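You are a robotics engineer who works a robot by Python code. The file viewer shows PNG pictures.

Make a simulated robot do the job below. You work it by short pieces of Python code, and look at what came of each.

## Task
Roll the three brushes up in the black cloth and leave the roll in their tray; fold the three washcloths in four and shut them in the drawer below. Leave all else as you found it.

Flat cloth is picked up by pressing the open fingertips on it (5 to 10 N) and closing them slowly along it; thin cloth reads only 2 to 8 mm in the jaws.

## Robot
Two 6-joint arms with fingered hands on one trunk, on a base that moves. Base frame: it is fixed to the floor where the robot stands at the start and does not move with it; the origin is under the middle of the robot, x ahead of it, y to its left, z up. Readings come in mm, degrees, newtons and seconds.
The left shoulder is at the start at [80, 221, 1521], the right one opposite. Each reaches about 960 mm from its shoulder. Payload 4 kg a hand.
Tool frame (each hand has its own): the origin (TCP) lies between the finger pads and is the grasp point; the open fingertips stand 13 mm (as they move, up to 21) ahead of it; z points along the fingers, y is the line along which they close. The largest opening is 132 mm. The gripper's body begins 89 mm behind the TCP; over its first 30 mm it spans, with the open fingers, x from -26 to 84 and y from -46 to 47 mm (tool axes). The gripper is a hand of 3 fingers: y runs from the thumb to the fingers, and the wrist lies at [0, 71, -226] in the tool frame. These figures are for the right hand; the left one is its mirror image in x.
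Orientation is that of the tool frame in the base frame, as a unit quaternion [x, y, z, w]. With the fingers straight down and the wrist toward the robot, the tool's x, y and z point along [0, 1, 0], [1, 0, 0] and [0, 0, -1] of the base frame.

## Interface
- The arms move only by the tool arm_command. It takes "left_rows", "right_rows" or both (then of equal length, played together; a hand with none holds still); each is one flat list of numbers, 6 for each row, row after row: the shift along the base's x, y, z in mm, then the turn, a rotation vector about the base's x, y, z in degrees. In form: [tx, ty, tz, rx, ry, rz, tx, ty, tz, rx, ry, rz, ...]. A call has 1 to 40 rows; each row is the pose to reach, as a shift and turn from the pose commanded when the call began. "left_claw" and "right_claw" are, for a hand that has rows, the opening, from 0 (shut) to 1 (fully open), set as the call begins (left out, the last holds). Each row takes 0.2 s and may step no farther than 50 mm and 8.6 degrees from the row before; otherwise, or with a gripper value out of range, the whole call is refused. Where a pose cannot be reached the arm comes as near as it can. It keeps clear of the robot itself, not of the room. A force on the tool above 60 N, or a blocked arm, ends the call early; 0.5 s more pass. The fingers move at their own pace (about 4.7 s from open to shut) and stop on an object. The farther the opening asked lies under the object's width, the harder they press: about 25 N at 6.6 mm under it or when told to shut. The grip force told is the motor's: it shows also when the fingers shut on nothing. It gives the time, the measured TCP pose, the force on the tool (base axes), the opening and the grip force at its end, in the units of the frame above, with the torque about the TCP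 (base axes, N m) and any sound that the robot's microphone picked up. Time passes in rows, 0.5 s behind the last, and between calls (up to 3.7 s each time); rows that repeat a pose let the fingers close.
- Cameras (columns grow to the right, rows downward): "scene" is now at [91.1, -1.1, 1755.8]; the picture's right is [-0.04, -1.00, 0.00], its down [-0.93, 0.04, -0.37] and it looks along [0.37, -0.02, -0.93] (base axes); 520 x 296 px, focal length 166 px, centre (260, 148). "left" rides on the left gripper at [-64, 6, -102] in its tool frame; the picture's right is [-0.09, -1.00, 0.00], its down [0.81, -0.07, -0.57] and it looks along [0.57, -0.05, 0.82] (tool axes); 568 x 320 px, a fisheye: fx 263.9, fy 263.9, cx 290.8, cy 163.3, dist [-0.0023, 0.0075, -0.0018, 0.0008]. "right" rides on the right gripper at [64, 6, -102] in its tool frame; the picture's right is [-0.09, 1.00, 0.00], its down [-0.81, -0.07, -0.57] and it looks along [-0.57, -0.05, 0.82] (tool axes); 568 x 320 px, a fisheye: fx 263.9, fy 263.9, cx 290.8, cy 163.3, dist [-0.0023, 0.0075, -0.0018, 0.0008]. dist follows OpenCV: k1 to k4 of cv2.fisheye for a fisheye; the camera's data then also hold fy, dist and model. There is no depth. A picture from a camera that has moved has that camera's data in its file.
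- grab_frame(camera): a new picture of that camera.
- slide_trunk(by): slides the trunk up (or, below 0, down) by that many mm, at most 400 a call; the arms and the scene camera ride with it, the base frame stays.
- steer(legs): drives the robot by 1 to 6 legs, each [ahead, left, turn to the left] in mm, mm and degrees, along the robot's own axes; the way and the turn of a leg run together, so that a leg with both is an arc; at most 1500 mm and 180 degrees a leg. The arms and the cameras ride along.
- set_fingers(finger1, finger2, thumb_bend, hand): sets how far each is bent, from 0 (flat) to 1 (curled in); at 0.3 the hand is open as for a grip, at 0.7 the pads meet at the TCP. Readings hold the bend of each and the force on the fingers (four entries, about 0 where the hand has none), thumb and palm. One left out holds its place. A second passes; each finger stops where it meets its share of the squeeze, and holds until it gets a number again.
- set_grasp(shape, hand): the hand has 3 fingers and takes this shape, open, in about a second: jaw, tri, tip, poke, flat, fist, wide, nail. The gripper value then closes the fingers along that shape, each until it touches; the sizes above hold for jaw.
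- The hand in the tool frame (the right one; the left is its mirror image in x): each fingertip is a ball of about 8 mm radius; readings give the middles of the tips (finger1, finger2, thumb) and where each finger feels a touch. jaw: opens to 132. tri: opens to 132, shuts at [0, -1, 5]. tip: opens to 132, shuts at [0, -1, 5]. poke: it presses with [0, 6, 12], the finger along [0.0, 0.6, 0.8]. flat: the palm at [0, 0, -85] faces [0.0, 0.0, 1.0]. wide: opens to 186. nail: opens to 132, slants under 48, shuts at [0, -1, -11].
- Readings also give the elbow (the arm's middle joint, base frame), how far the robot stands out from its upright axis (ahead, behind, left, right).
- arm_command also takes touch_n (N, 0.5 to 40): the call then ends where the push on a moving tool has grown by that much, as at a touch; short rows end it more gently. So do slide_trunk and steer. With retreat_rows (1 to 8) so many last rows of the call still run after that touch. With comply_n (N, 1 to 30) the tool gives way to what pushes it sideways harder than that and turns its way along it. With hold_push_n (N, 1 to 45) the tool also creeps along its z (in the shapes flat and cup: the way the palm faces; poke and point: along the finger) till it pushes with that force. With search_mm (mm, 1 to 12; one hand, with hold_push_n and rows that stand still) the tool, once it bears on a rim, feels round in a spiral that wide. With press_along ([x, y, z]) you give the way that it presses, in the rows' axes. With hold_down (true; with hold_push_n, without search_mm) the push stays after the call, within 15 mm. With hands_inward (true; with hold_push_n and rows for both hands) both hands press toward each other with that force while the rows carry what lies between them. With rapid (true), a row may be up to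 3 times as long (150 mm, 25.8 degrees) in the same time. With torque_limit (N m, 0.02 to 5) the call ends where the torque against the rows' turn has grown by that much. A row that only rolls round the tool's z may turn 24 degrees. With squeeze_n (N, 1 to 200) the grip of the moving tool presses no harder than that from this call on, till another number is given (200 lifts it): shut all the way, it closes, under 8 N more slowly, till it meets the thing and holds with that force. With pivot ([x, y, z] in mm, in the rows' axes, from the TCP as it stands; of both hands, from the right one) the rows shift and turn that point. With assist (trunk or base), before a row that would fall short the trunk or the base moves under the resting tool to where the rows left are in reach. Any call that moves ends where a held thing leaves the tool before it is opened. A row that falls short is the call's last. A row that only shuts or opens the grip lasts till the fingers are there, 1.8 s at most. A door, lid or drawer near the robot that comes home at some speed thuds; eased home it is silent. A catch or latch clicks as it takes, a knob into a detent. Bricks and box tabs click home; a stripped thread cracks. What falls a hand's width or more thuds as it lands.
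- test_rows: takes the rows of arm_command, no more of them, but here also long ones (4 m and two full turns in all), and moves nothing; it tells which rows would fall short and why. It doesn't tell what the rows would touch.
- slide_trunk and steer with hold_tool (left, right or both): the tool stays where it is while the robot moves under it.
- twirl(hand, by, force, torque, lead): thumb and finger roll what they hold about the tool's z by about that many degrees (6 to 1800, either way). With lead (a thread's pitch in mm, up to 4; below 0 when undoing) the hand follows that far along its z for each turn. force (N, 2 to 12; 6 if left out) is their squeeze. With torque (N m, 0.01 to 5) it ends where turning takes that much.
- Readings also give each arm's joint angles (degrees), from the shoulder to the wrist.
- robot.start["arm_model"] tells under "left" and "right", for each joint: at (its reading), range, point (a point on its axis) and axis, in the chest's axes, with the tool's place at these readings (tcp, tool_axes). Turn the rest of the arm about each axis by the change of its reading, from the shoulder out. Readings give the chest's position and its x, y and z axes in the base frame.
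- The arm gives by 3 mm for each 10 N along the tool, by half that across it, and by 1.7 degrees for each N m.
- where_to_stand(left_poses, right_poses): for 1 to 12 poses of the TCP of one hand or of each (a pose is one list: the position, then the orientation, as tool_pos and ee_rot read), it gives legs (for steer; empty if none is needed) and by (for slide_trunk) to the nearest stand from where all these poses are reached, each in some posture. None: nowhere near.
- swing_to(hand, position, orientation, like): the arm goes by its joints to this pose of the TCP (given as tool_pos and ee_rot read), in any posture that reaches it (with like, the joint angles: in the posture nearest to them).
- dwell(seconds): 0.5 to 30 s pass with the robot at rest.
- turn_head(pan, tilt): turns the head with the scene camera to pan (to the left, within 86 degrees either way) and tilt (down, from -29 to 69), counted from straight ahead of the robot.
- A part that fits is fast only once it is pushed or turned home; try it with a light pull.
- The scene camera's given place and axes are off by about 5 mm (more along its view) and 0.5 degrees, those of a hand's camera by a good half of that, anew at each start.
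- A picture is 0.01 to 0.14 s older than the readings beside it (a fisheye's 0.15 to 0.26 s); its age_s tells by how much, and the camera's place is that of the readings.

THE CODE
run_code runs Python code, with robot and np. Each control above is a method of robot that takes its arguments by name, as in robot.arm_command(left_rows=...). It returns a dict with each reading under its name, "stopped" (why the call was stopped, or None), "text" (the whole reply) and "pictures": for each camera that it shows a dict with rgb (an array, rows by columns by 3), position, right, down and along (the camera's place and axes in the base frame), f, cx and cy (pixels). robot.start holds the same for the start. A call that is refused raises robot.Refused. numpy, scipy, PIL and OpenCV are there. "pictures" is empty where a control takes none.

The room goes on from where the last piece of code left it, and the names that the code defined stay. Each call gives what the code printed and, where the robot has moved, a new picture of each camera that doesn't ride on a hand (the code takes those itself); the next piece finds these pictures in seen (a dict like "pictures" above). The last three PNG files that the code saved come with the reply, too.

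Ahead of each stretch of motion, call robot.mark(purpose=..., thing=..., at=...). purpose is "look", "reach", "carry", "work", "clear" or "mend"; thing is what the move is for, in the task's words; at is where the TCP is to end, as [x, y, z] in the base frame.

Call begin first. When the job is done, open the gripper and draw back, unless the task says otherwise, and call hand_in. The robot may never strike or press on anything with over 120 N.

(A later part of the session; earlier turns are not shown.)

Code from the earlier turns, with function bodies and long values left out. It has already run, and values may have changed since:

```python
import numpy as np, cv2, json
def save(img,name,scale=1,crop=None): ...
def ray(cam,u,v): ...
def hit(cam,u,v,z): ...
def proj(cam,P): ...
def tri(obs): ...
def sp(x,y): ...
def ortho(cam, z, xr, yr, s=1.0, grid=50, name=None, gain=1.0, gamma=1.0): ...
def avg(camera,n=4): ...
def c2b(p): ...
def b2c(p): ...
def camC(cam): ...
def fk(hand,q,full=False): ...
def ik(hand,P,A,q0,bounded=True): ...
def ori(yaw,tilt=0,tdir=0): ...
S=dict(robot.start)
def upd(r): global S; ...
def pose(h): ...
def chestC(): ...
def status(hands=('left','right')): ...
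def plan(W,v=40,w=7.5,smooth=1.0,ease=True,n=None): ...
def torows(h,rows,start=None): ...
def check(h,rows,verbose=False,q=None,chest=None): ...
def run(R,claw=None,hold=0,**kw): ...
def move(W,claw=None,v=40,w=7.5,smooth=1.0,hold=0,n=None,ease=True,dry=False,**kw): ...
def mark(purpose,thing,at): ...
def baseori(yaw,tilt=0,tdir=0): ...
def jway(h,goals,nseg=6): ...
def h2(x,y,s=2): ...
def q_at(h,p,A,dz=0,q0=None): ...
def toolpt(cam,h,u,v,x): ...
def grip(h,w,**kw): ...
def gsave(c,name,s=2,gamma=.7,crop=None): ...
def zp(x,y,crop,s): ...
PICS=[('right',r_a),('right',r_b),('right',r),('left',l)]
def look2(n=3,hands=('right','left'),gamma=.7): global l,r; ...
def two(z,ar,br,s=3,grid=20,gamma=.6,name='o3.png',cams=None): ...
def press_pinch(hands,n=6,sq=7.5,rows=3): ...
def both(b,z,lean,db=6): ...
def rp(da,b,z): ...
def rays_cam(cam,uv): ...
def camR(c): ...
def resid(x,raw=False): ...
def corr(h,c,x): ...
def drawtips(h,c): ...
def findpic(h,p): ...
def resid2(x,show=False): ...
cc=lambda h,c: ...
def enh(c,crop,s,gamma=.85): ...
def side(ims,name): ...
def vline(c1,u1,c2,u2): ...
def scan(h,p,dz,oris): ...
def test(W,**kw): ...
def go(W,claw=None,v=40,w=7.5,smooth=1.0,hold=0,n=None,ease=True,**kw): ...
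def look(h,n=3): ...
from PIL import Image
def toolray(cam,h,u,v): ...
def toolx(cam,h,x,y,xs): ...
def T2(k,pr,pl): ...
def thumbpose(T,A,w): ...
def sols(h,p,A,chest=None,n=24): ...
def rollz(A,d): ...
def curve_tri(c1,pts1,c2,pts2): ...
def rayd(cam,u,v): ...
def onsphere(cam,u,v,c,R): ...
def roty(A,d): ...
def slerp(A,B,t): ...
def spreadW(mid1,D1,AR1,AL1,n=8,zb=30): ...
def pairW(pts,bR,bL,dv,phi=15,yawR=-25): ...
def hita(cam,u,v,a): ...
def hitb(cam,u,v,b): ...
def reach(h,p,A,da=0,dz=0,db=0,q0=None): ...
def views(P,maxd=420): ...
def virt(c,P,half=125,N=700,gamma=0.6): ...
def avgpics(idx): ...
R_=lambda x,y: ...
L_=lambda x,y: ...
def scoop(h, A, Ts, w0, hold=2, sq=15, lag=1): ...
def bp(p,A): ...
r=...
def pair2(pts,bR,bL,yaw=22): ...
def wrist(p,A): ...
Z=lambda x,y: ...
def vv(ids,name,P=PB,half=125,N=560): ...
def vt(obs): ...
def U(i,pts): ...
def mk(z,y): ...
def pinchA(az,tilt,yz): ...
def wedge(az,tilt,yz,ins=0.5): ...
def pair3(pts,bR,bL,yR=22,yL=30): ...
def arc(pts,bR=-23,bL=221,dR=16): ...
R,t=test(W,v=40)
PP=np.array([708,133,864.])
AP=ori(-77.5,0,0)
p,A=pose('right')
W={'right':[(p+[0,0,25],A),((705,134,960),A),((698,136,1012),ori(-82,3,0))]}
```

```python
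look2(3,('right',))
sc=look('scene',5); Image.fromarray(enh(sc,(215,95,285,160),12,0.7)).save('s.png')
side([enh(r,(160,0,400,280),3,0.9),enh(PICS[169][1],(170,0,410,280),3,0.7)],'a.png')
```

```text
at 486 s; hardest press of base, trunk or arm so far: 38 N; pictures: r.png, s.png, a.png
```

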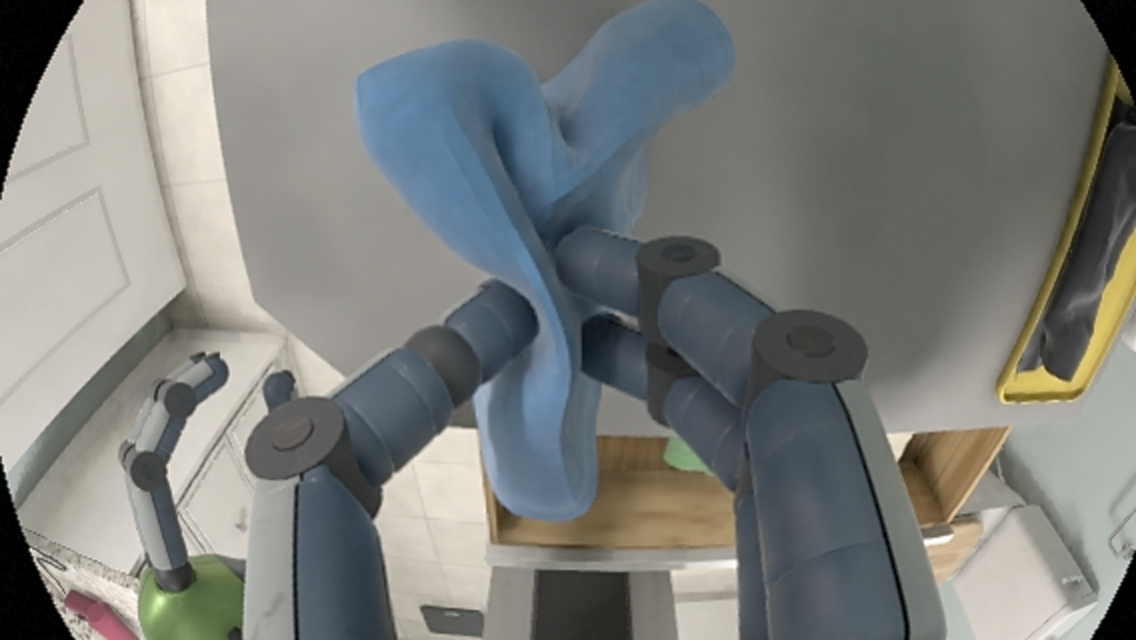

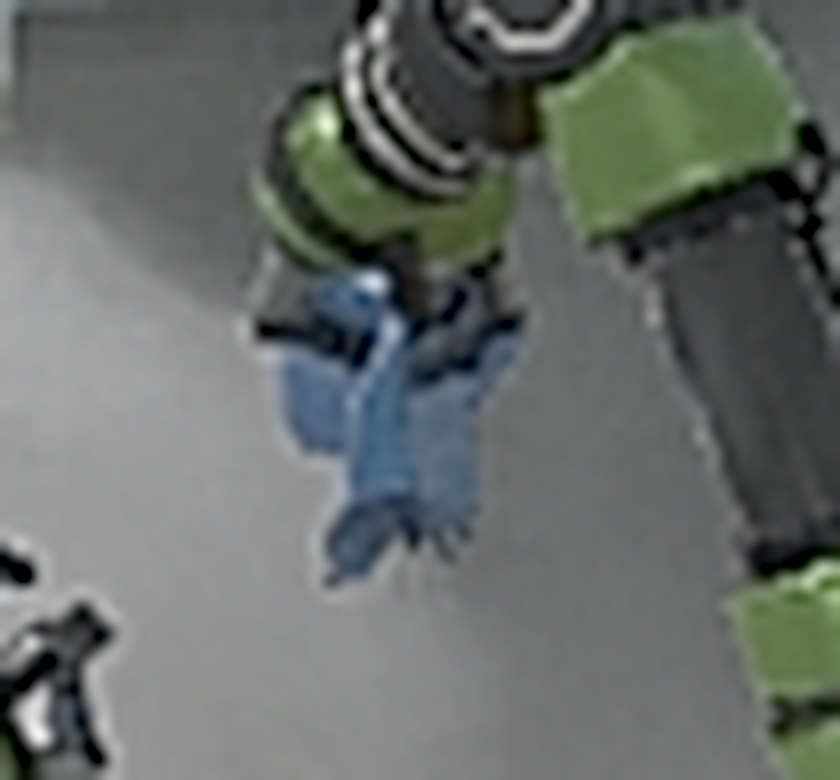

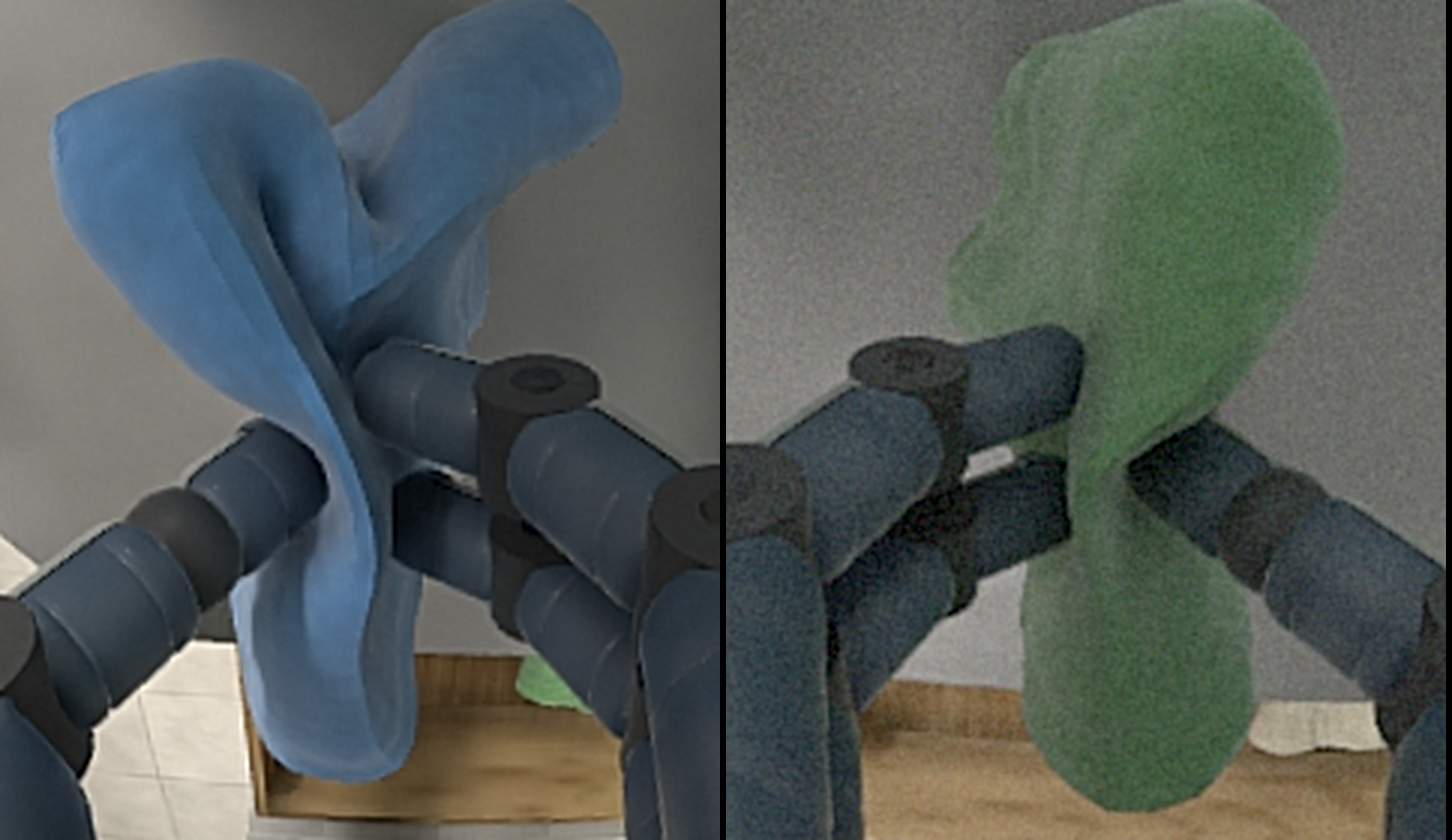

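```python
p,A=pose('right'); C=p+[0,0,0]
for nm,(x,y) in {'ridge end L':(360,80),'ridge end top':(470,42),'notch':(548,85),'pleat tip':(715,20),'near end':(555,520)}.items():
    o,d=ray(r,x/2,y/2)
    out=[]
    for Rr_ in (65,75,90,105):
        b_=d@(o-C); disc=b_*b_-((o-C)@(o-C)-Rr_**2)
        if disc>0: out.append([np.round(o+d*(-b_+s*np.sqrt(disc))-p).tolist() for s in(-1,1)])
    print(nm,out)
for nm,(xs,ys),(x,y) in [('left lobe',(300,445),(360,80)),('pleat',(515,345),(715,20)),('near',(385,500),(555,520))]:
    P,e=tri([(sc,215+xs/12-.5,95+ys/12-.5),(r,x/2,y/2)]); print(nm,np.round(P-p),e)
```

```text
ridge end L [[[56.0, 28.0, 41.0], [51.0, 52.0, -16.0]], [[58.0, 17.0, 66.0], [49.0, 63.0, -41.0]], [[60.0, 9.0, 86.0], [47.0, 71.0, -61.0]]]
ridge end top [[[59.0, 19.0, 18.0], [59.0, 25.0, -12.0]], [[60.0, 14.0, 43.0], [58.0, 30.0, -36.0]], [[61.0, 9.0, 66.0], [58.0, 35.0, -60.0]], [[61.0, 5.0, 85.0], [57.0, 39.0, -79.0]]]
notch [[[54.0, 6.0, 35.0], [46.0, 10.0, -45.0]], [[56.0, 5.0, 50.0], [44.0, 11.0, -60.0]], [[58.0, 4.0, 69.0], [42.0, 12.0, -79.0]], [[60.0, 3.0, 86.0], [40.0, 13.0, -96.0]]]
pleat tip [[[64.0, -14.0, 36.0], [67.0, -28.0, -20.0]], [[63.0, -8.0, 64.0], [68.0, -34.0, -48.0]], [[62.0, -3.0, 84.0], [69.0, -39.0, -69.0]]]
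near end [[[10.0, 3.0, 64.0], [-64.0, 4.0, 9.0]], [[20.0, 3.0, 72.0], [-75.0, 4.0, 1.0]], [[35.0, 2.0, 83.0], [-89.0, 4.0, -10.0]], [[49.0, 2.0, 93.0], [-103.0, 5.0, -20.0]]]
left lobe [  32.   73. -121.] [24.2, 24.2]
pleat [  70.  -51. -124.] [1.8, 1.8]
near [-73.   5.   3.] [0.7, 0.7]
at 486 s; hardest press of base, trunk or arm so far: 38 N; pictures: none, as the robot has not moved
```

```python
W={'right':[((560,135,1014),ori(-87,3,0)),((425,125,1000),ori(-90,6,90)),((392,122,915),ori(-90,16,90)),((389,155,850),ori(-90,28,90))]}
R,t=test(W,v=[32,32,25,18]); print(len(R['right']),t)
for p,A in R['right'][::3]: print(np.round(p),np.round(wrist(p,A)))
print(np.round(wrist(*pose('left'))),b2c(S['left_elbow']))
if t==['every row is in reach']:
    mark('carry','blue washcloth',(388,70,728))
    run(R); status(['right']); look2(3,('right',))
    sc=look('scene',4); Image.fromarray(enh(sc,(215,150,345,225),9,0.7)).save('s.png')
```

```text
18 ['every row is in reach']
[ 682.  136. 1010.] [ 680.   66. 1236.]
[ 591.  135. 1013.] [ 584.   64. 1239.]
[ 499.  131. 1008.] [ 495.   49. 1230.]
[422. 125. 986.] [ 422.   25. 1201.]
[396. 124. 922.] [ 396.   -4. 1121.]
[390. 143. 873.] [ 390.  -13. 1051.]
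[ 492.  354. 1140.] [ 148.4  317.3 1121. ]
NOTE: ["right joints allow a turn about the tool's z of: [30.0, -300.0]", 'hardest press of base, trunk or arm so far: 38 N']
right p [388.3 154.6 850.5] y [-0.0, -0.88, -0.47] z [0.0, 0.47, -0.88] F [ 0.3 -0.2  0. ] w 8.1 gf 18.4 ff [0.1, 0.0, 0.0, 0.1, 0.0, 0.0] q [-39.1, -32.1, 0.0, 107.2, 73.9, -48.3, 88.9]
t 490.2 stopped None chest [ 188.1  109.2 1478.3]
at 491 s; hardest press of base, trunk or arm so far: 38 N; pictures: scene, r.png, s.png
```

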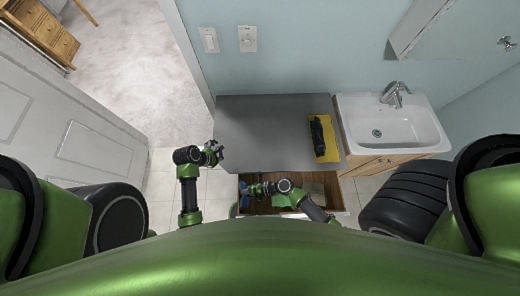

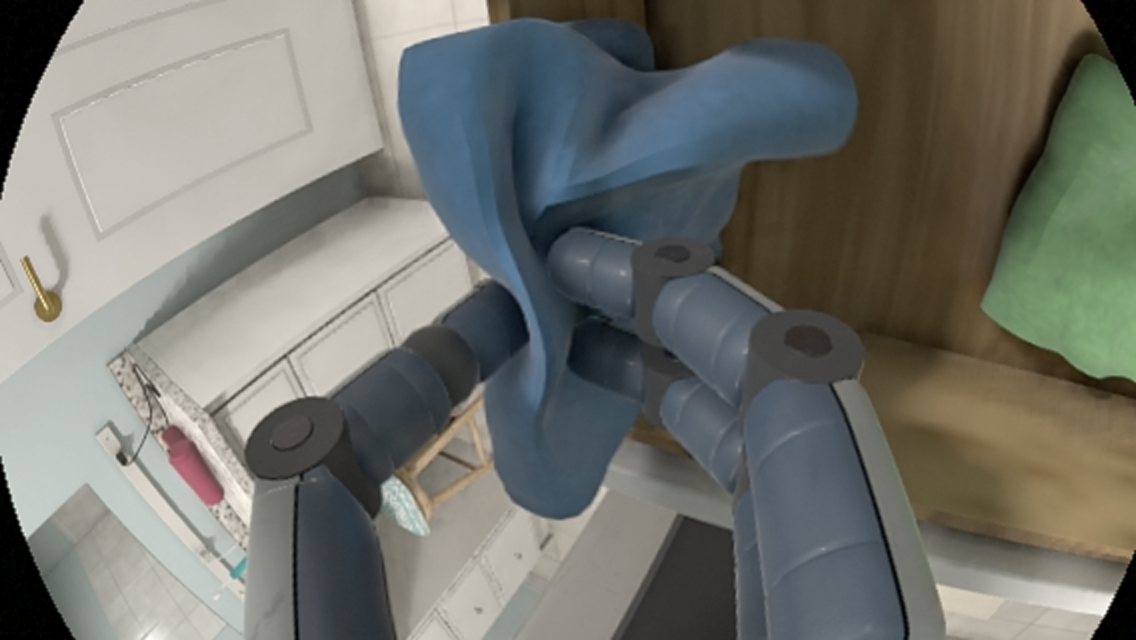

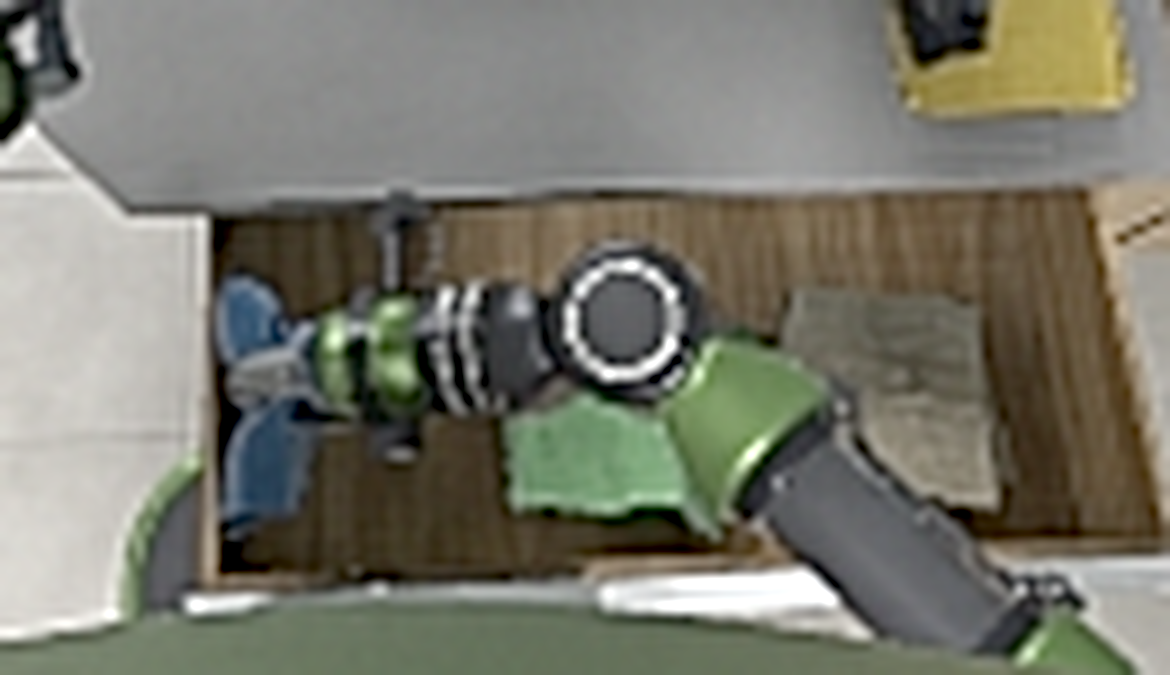

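```python
p,A=pose('right')
for nm,(x,y) in {'R far corner':(852,110),'R bend':(740,165),'R mid':(718,250),'L far':(650,45),'ridge far':(405,55),'near end':(560,517)}.items():
    print(nm,[np.round(onsphere(r,x/2,y/2,p+[0,0,10],R_)[-1]).tolist() if onsphere(r,x/2,y/2,p+[0,0,10],R_) else None for R_ in (75,110,135,152)])
for nm,(xs,ys),(x,y) in [('ridge far',(225,285),(405,55)),('near',(232,530),(560,517))]:
    P,e=tri([(sc,215+xs/9-.5,150+ys/9-.5),(r,x/2,y/2)]); print(nm,np.round(P),e)
print([np.round(hit(r,x/2,y/2,705)) for x,y in [(1095,55),(985,305)]],[np.round(hit(r,x/2,y/2,690)) for x,y in [(648,20),(860,335)]])
```

```text
R far corner [[436.0, 102.0, 837.0], [424.0, 102.0, 770.0], [418.0, 103.0, 740.0], [415.0, 103.0, 720.0]]
R bend [[408.0, 133.0, 792.0], [395.0, 141.0, 752.0], [387.0, 147.0, 726.0], [381.0, 151.0, 709.0]]
R mid [[378.0, 139.0, 788.0], [360.0, 148.0, 754.0], [348.0, 154.0, 732.0], [340.0, 158.0, 716.0]]
L far [[443.0, 151.0, 810.0], [439.0, 169.0, 764.0], [437.0, 180.0, 737.0], [436.0, 187.0, 720.0]]
ridge far [[449.0, 196.0, 847.0], [447.0, 234.0, 812.0], [446.0, 256.0, 792.0], [445.0, 269.0, 779.0]]
near end [[314.0, 165.0, 859.0], [283.0, 179.0, 842.0], [261.0, 189.0, 830.0], [247.0, 195.0, 823.0]]
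ridge far [447. 191. 851.] [2.1, 2.1]
near [309. 177. 856.] [8.8, 8.8]
[array([456.,   0., 705.]), array([335.,  25., 705.])] [array([445., 199., 690.]), array([293.,  82., 690.])]
at 491 s; hardest press of base, trunk or arm so far: 38 N; pictures: none, as the robot has not moved
```

```python
W={'right':[((415,184,836),ori(-90,34,90)),((417,186,813),ori(-90,35,90)),((395,152,805),ori(-90,35,90))]}
R,t=test(W,v=[16,12,11],smooth=0.5); print(len(R['right']),t)
if t==['every row is in reach']:
    run(R); status(['right']); look2(3,('right',))
    sc=look('scene',4); Image.fromarray(enh(sc,(215,150,345,225),9,0.7)).save('s.png')
```

```text
10 ['every row is in reach']
NOTE: ["right joints allow a turn about the tool's z of: [150.0, -360.0]", 'hardest press of base, trunk or arm so far: 38 N']
right p [394.8 152.4 804.9] y [-0.0, -0.82, -0.57] z [-0.01, 0.57, -0.82] F [ 0.4 -0.3  1.2] w 8.1 gf 17.1 ff [0.0, 0.0, 0.0, 0.0, 0.0, 0.0] q [-31.1, -28.3, 0.0, 93.0, 88.3, -55.8, 69.8]
t 493.3 stopped None chest [ 188.1  109.3 1478.2]
at 494 s; hardest press of base, trunk or arm so far: 38 N; pictures: scene, r.png, s.png
```

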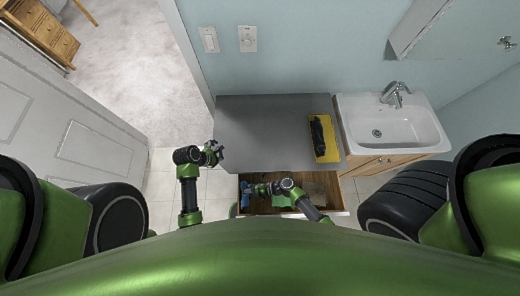

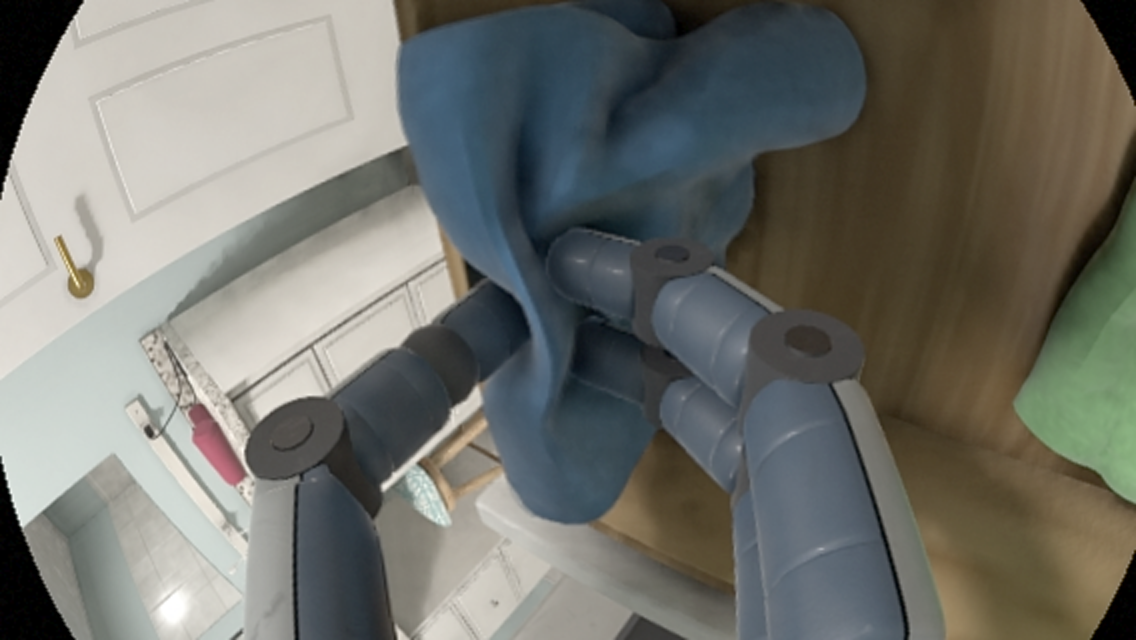

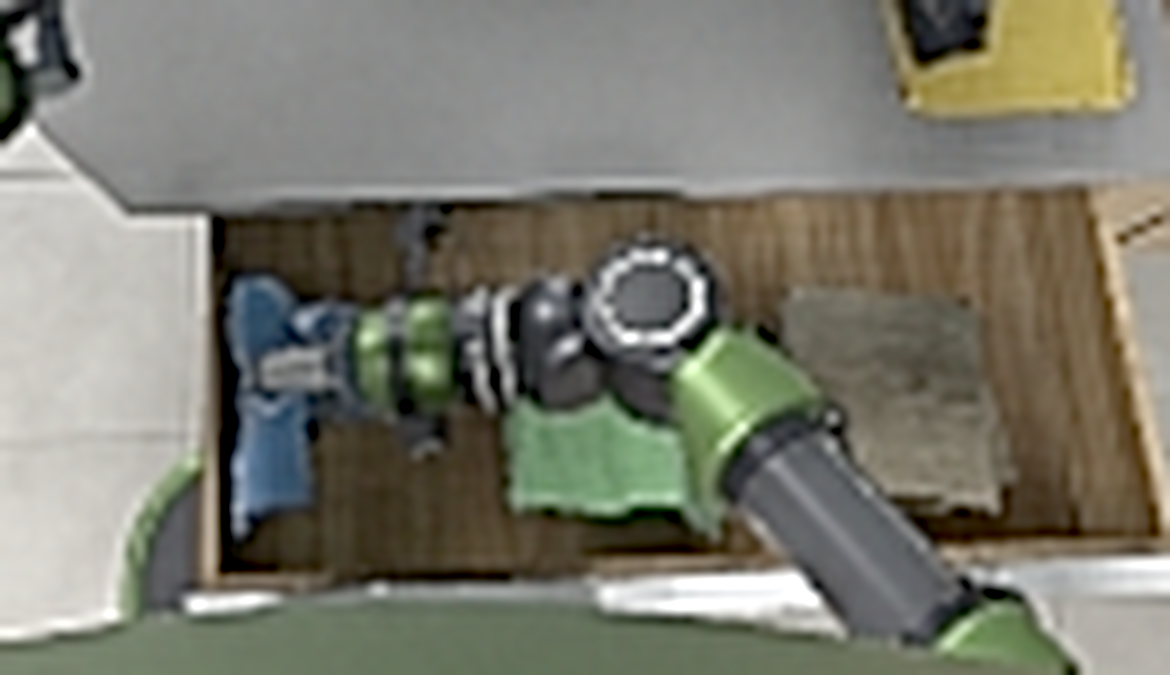

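```python
rs=[c for h,c in PICS if h=='right'][-3:]
def rel(c,rot=0):
    d=dict(c); d['position']=np.array(c['position'])-c['pose'][0]; return d
print([np.round(c['pose'][0]).tolist() for c in rs])
print(tri([(rel(rs[0]),700/2,35/2),(rel(rs[1]),820/2,85/2)]))
print(tri([(rel(rs[0]),700/2,35/2),(rel(rs[2]),830/2,60/2)]))
p,A=pose('right')
for xs,ys in [(310,318),(325,315),(345,312)]:
    print(tri([(sc,215+xs/9-.5,150+ys/9-.5),(r,830/2,60/2)]))
for z in (760,740,720,700): 
    P=hit(r,845/2,75/2,z); print(np.round(P),np.round((proj(sc,P)+.5-[215,150])*9))
side([enh(rs[1],(180,0,450,270),3,0.6),enh(rs[2],(180,0,450,270),3,0.55)],'a.png')
```

```text
[[698.0, 136.0, 1009.0], [388.0, 155.0, 850.0], [395.0, 152.0, 805.0]]
(array([ 54. , -38.5, -60.9]), [10.4, 10.4])
(array([ 57.3, -36.4, -66.8]), [6.0, 6.0])
(array([446.3, 136.7, 686.3]), [14.5, 14.5])
(array([446.7, 129.8, 702.6]), [10.3, 10.3])
(array([446.8, 120.9, 724. ]), [4.7, 4.7])
[446. 107. 760.] [372. 307.]
[443. 110. 740.] [368. 316.]
[440. 113. 720.] [364. 326.]
[438. 115. 700.] [361. 334.]
at 494 s; hardest press of base, trunk or arm so far: 38 N; pictures: a.png
```

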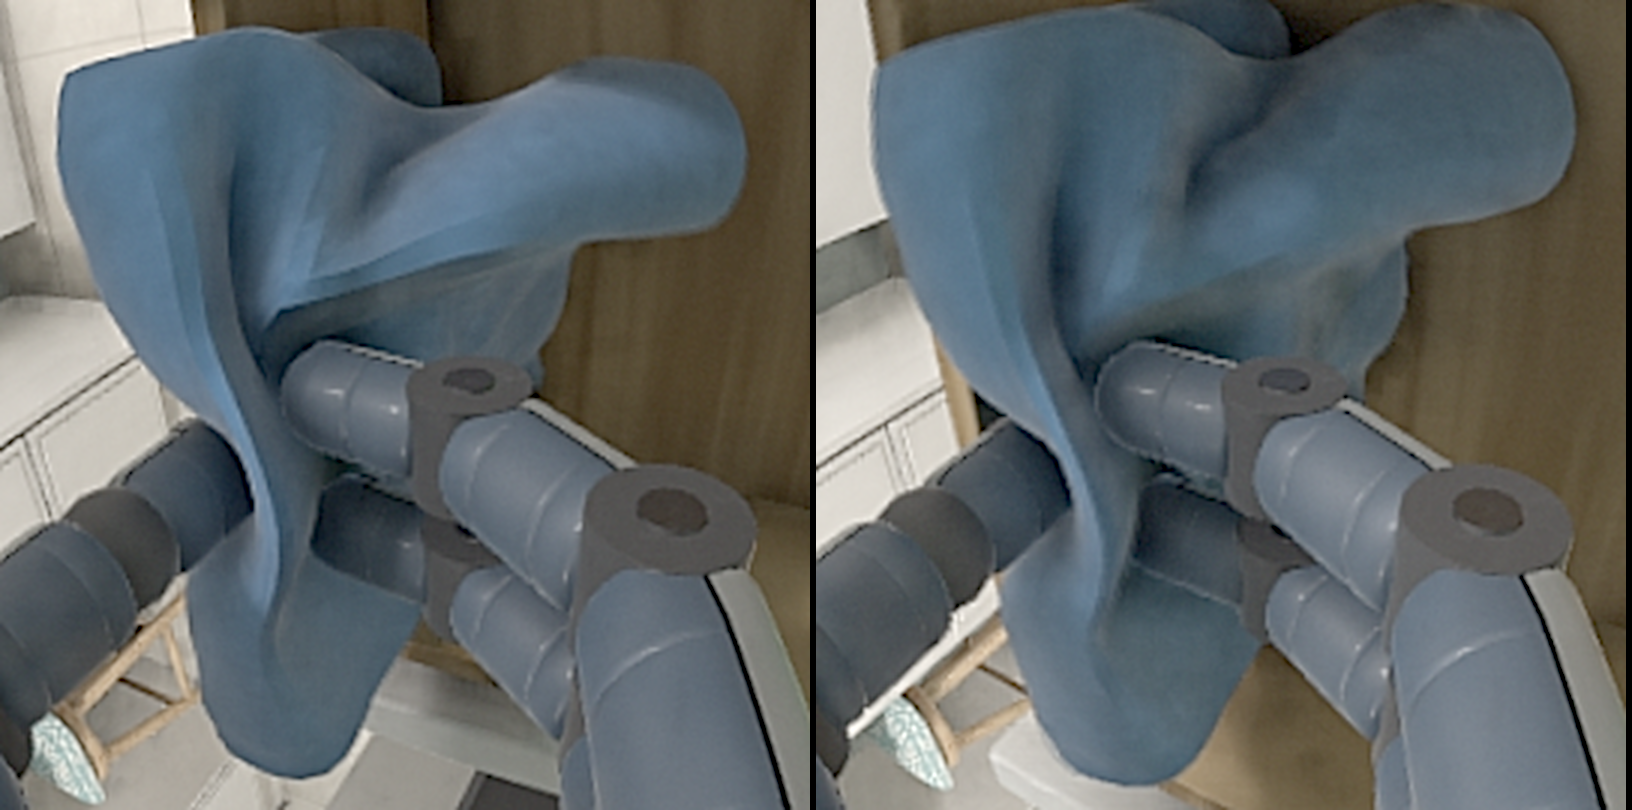

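```python
p,A=pose('right')
def tool_hit(u,v,x):
    o,d=ray(r,u,v); o=A.T@(o-p); d=A.T@d; return o+d*(x-o[0])/d[0]
print('thumb prox joint',tool_hit(293/2,432/2,10),'outer',tool_hit(245/2,440/2,10),'mid joint',tool_hit(440/2,355/2,8),'link',tool_hit(245/2,630/2,8))
print('finger prox joint',tool_hit(808/2,342/2,22),'outer',tool_hit(862/2,345/2,22),'link',tool_hit(942/2,630/2,20))
W={'right':[((392,125,832),ori(-90,25,90)),((390,35,830),ori(-90,3,90)),((390,30,803),ori(-90,3,-90)),((390,62,780),ori(-90,10,-90)),((389,98,750),ori(-90,17,-90)),((388,128,722),ori(-90,22,-90))]}
R,t=test(W,v=[20,25,14,14,14,14],smooth=0.6); print(len(R['right']),t)
cp,cA=chestC(); q=None
for pp,AA in W['right']:
    q,e=reach('right',pp,AA,q0=q); print(pp,q,e,np.round(wrist(np.array(pp,float),AA)))
```

```text
thumb prox joint [ 10.  -48.4 -44.5] outer [ 10.  -58.5 -46.7] mid joint [  8.  -26.  -22.2] link [  8.  -43.1 -80.5]
finger prox joint [ 22.   34.6 -44. ] outer [ 22.   42.6 -45.8] link [ 20.   36.3 -86.9]
18 ['every row is in reach']
(392, 125, 832) [-32. -32.   0. 106.  71. -55.  87.] 0.0 [ 392.  -35. 1007.]
(390, 35, 830) [-28. -36.   0. 115.  42. -63. 103.] 0.0 [ 390.  -48. 1052.]
(390, 30, 803) [-34. -34.   0. 111.  35. -60. 111.] 0.0 [ 390.  -29. 1032.]
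(390, 62, 780) [-49. -27.   0. 104.  23. -56. 130.] 0.0 [ 390.   31. 1015.]
(389, 98, 750) [-60. -18.   0.  93.  14. -56. 144.] 0.0 [389.  96. 987.]
(388, 128, 722) [-65. -10.   0.  81.   9. -55. 151.] 0.0 [388. 147. 958.]
at 494 s; hardest press of base, trunk or arm so far: 38 N; pictures: scene
```

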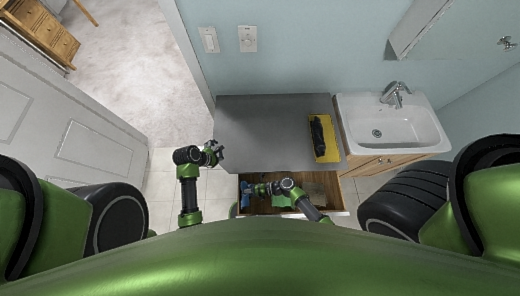

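```python
mark('mend','blue washcloth',(388,115,728))
W={'right':[((393,140,836),ori(-90,28,90)),((390,45,838),ori(-90,2,90)),((390,27,818),ori(-90,6,-90))]}
R,t=test(W,v=[20,24,14],smooth=0.7); print(len(R['right']),t)
if t==['every row is in reach']:
    run(R); status(['right']); look2(3,('right',))
    sc=look('scene',4); Image.fromarray(enh(sc,(215,150,345,225),9,0.7)).save('s.png')
```

```text
9 ['every row is in reach']
NOTE: ["right joints allow a turn about the tool's z of: [30.0, -80.0]", 'hardest press of base, trunk or arm so far: 38 N']
right p [390.6  26.5 818. ] y [0.0, -1.0, 0.1] z [0.0, -0.1, -1.0] F [-0.5  0.4 -1.2] w 7.5 gf 17.7 ff [0.0, 0.1, 0.1, 0.1, 0.0, 0.1] q [-36.3, -34.0, 0.0, 114.0, 31.0, -61.8, 115.6]
t 495.8 stopped None chest [ 188.   109.1 1478.3]
at 496 s; hardest press of base, trunk or arm so far: 38 N; pictures: scene, r.png, s.png
```

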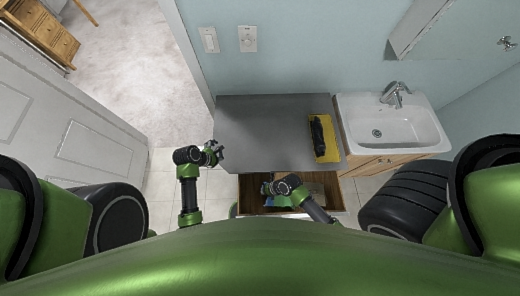

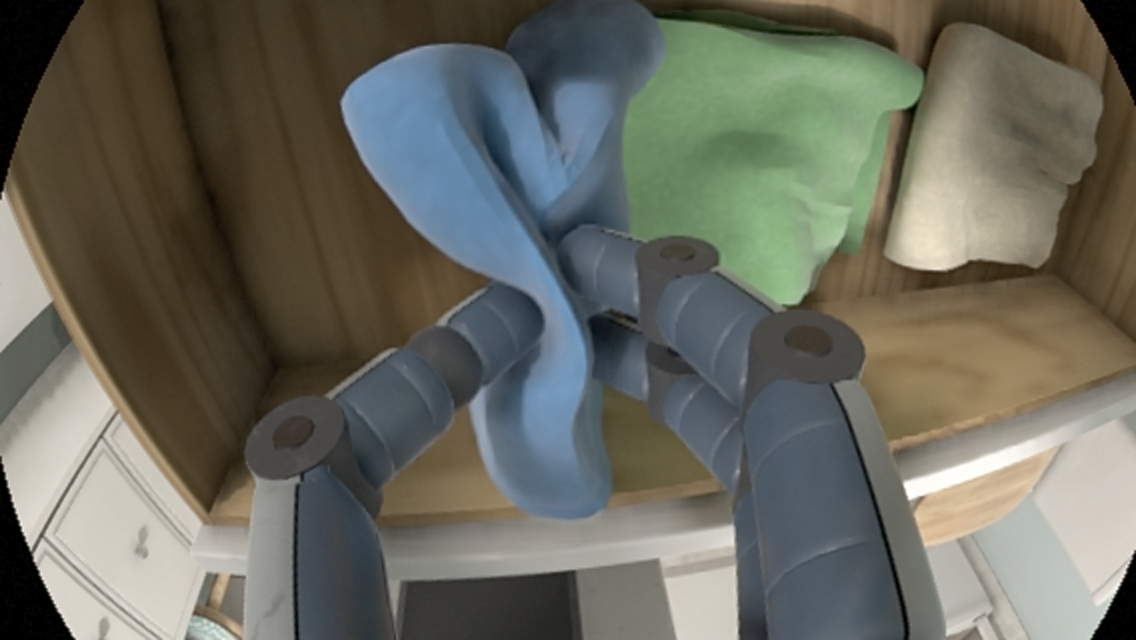

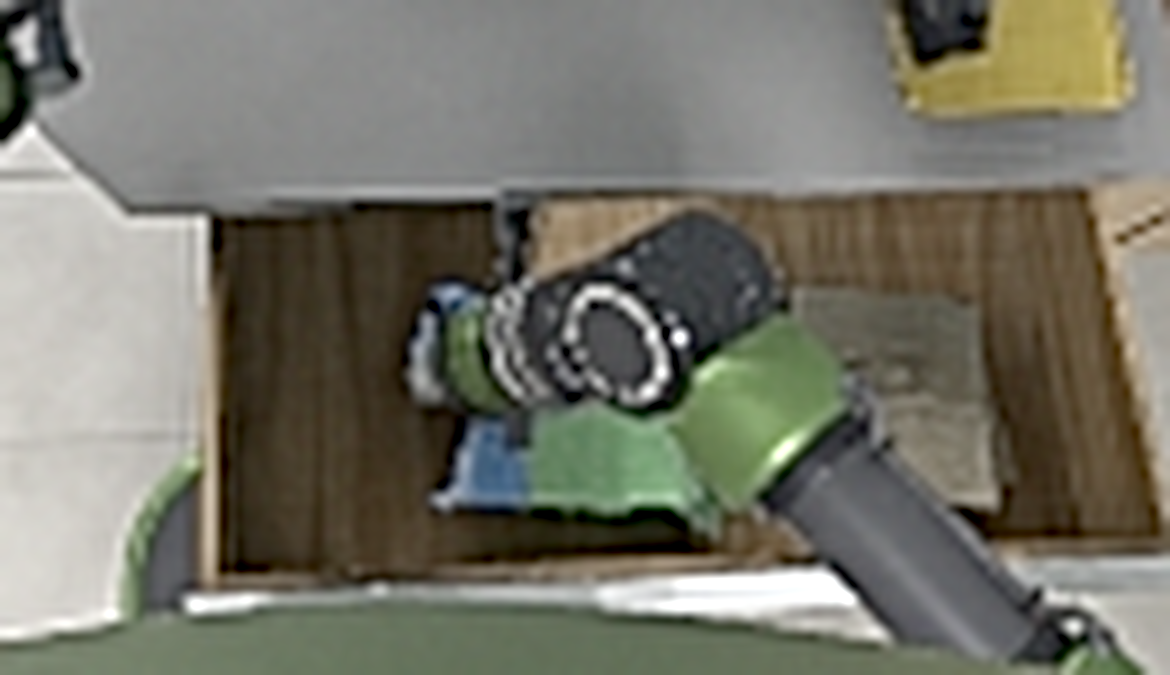

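```python
for P in ([318,31,821],[318,26,700],[318,26,760]): print(P,np.round((proj(sc,np.array(P,float))+.5-[215,150])*9))
for z in (700,720,760): print(z,np.round(hit(sc,215+435/9-.5,150+503/9-.5,z)),np.round(hit(sc,215+527/9-.5,150+500/9-.5,z)))
print('green near-left (scene, earlier) ->',np.round(hit(sc,215+515/9-.5,150+508/9-.5,705)))
Image.fromarray(enh(sc,(255,178,300,214),24,0.6)).save('s.png')
side([enh(r,(160,0,400,280),3,0.7)],'a.png')
print([np.round(hit(r,x/2,y/2,700)) for x,y in [(510,40),(590,0),(663,45),(628,130),(630,230)]])
```

```text
[318, 31, 821] [511. 510.]
[318, 26, 700] [506. 519.]
[318, 26, 760] [512. 515.]
700 [329.  71. 700.] [329.  12. 700.]
720 [328.  71. 720.] [328.  13. 720.]
760 [326.  72. 760.] [326.  17. 760.]
green near-left (scene, earlier) -> [324.  20. 705.]
[array([446.,  38., 700.]), array([459.,   5., 700.]), array([438., -23., 700.]), array([402.,  -6., 700.]), array([355.,  -5., 700.])]
at 496 s; hardest press of base, trunk or arm so far: 38 N; pictures: s.png, a.png
```

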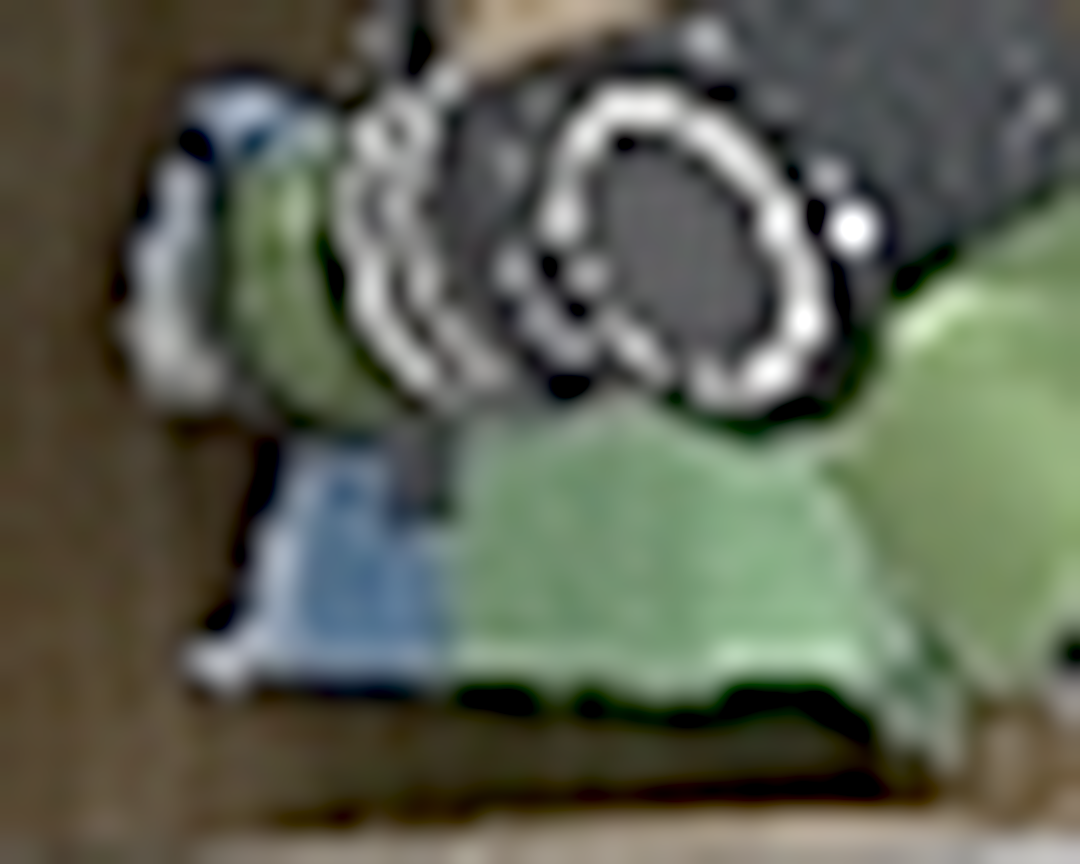

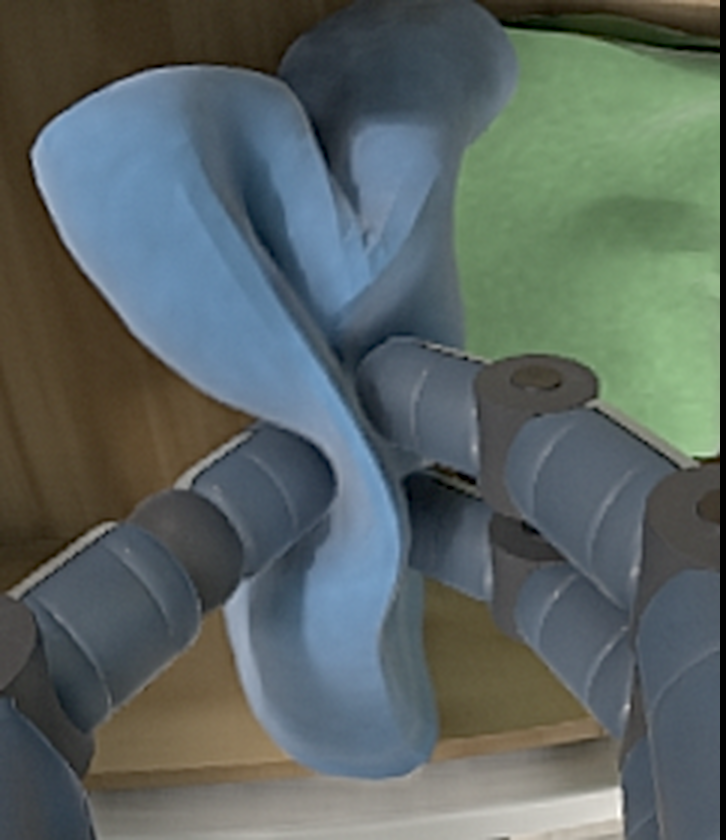

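```python
mark('carry','blue washcloth',(388,115,728))
W={'right':[((390,15,850),ori(-90,6,-90)),((390,-42,852),ori(-90,10,-90)),((390,-45,828),ori(-90,14,-90)),((390,-10,817),ori(-90,16,-90)),((390,22,801),ori(-90,18,-90)),((390,56,778),ori(-90,19,-90))]}
R,t=test(W,v=[20,22,14,13,13,13],smooth=0.6); print(len(R['right']),t)
if t==['every row is in reach']:
    run(R); status(['right']); look2(3,('right',))
    sc=look('scene',4); Image.fromarray(enh(sc,(235,165,315,220),14,0.65)).save('s.png')
```

```text
16 ['every row is in reach']
NOTE: ["right joints allow a turn about the tool's z of: [20.0, -90.0]", 'hardest press of base, trunk or arm so far: 38 N']
right p [389.8  56.6 777.9] y [0.0, -0.94, 0.33] z [-0.0, -0.33, -0.94] F [-0.7 -1.1 -2. ] w 7.5 gf 17.9 ff [0.0, 0.0, 0.0, 0.0, 0.0, 0.0] q [-55.0, -23.4, 0.0, 102.0, 13.6, -62.1, 140.4]
t 499.9 stopped None chest [ 188.5  109.5 1478.3]
at 500 s; hardest press of base, trunk or arm so far: 38 N; pictures: scene, r.png, s.png
```

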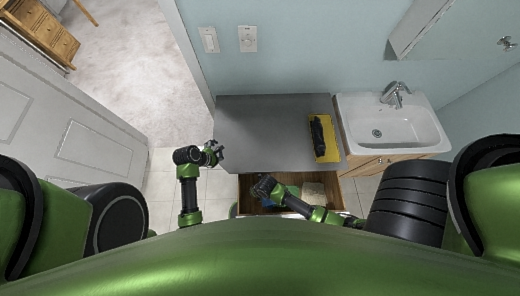

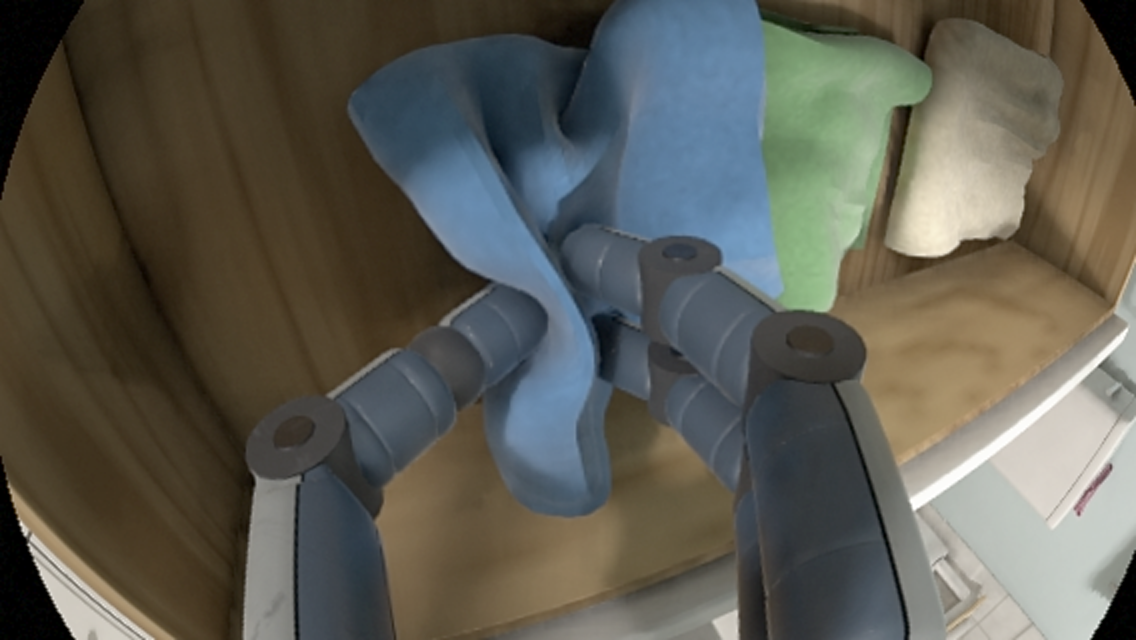

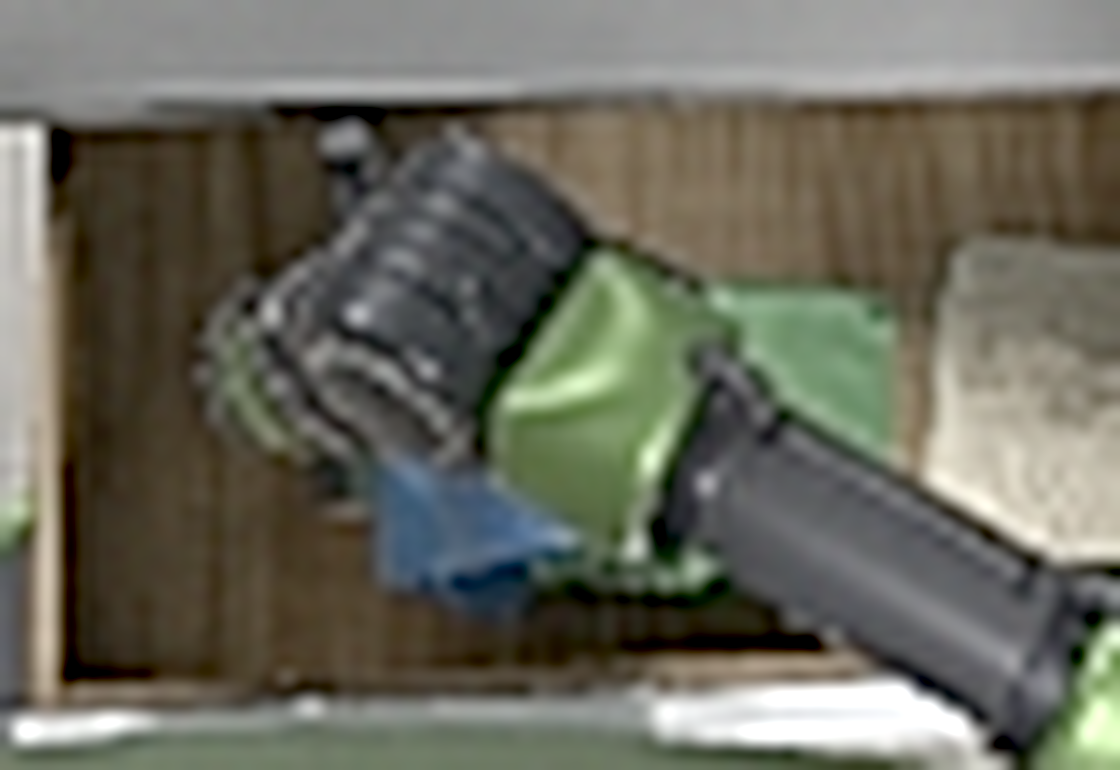

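```python
print([np.round(hit(r,x/2,y/2,718)) for x,y in [(762,20),(770,200),(780,290)]],[np.round(hit(r,x/2,y/2,690)) for x,y in [(70,60),(130,250),(250,410)]])
W={'right':[((389,92,760),ori(-90,17,-90)),((388,114,742),ori(-90,15,-90)),((388,122,728),ori(-90,14,-90))]}
R,t=test(W,v=[13,12,8],smooth=0.6); print(len(R['right']),t)
if t==['every row is in reach']:
    run(R,touch_n=6); status(['right']); look2(3,('right',))
```

```text
[array([449., -36., 718.]), array([378., -43., 718.]), array([333., -54., 718.])] [array([486., 200., 690.]), array([411., 202., 690.]), array([325., 186., 690.])]
9 ['every row is in reach']
NOTE: ["right joints allow a turn about the tool's z of: [10.0, -130.0]", 'hardest press of base, trunk or arm so far: 38 N']
right p [387.9 121.6 727.7] y [-0.0, -0.97, 0.25] z [0.0, -0.25, -0.97] F [-0.5  0.2 -1. ] w 7.5 gf 18.1 ff [0.0, 0.1, 0.0, 0.0, 0.0, 0.0] q [-61.4, -15.4, 0.0, 87.2, 15.7, -49.8, 143.7]
t 503.8 stopped None chest [ 188.5  109.6 1478.2]
at 504 s; hardest press of base, trunk or arm so far: 38 N; pictures: scene, r.png
```

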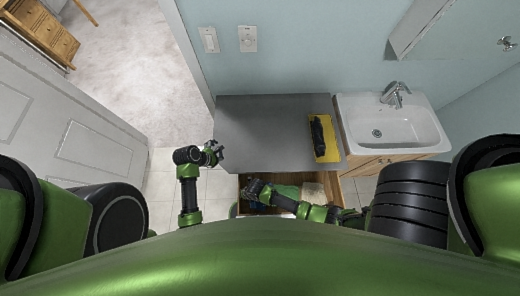

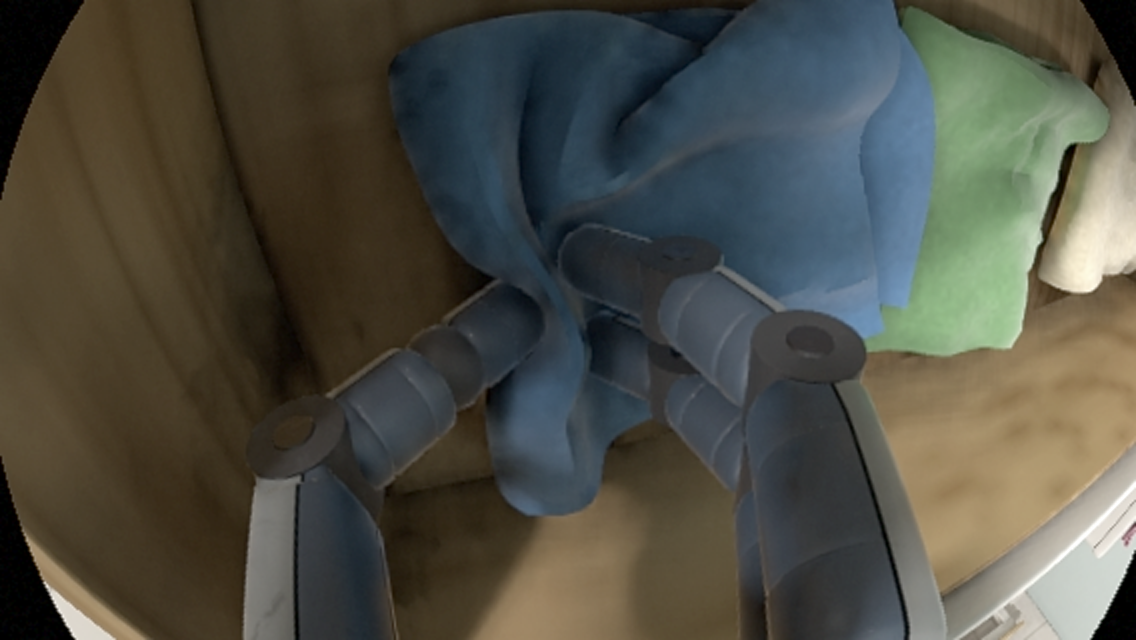

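```python
p,A=pose('right')
print([np.round(hit(r,x/2,y/2,712)) for x,y in [(895,40),(862,170),(880,335),(935,130),(908,305)]])
mark('clear','blue washcloth',(395,105,850))
rows=[(p+d,A) for d in ([0,0,0],[0,-1,1],[0,-2,3],[0,-3,8],[0,-3,17],[0,-3,30])]
rows+=[(p+d,slerp(A,ori(-90,4,-90),f)) for d,f in (([1,-5,50],.25),([3,-9,75],.5),([5,-13,100],.8),([7,-17,120],1))]
run({'right':rows},claw={'right':24}); status(['right']); look2(3,('right',))
ortho(r,708,(280,500),(-170,220),3.5,50,'o.png',gamma=0.55)
```

```text
[array([446.,  21., 712.]), array([407.,  30., 712.]), array([340.,   5., 712.]), array([419.,  -2., 712.]), array([351.,  -7., 712.])]
NOTE: ["right joints allow a turn about the tool's z of: [20.0, -80.0]", 'hardest press of base, trunk or arm so far: 38 N']
right p [394.6 104.9 848. ] y [-0.01, -1.0, 0.06] z [0.01, -0.06, -1.0] F [-0.6  0.2 -0.9] w 24.4 gf 0.0 ff [0.0, 0.0, 0.0, 0.1, 0.0, 0.1] q [-52.0, -27.2, 0.0, 115.2, 24.5, -60.1, 135.1]
t 506.9 stopped None chest [ 188.1  109.2 1478.2]
at 507 s; hardest press of base, trunk or arm so far: 38 N; pictures: scene, r.png, o.png
```

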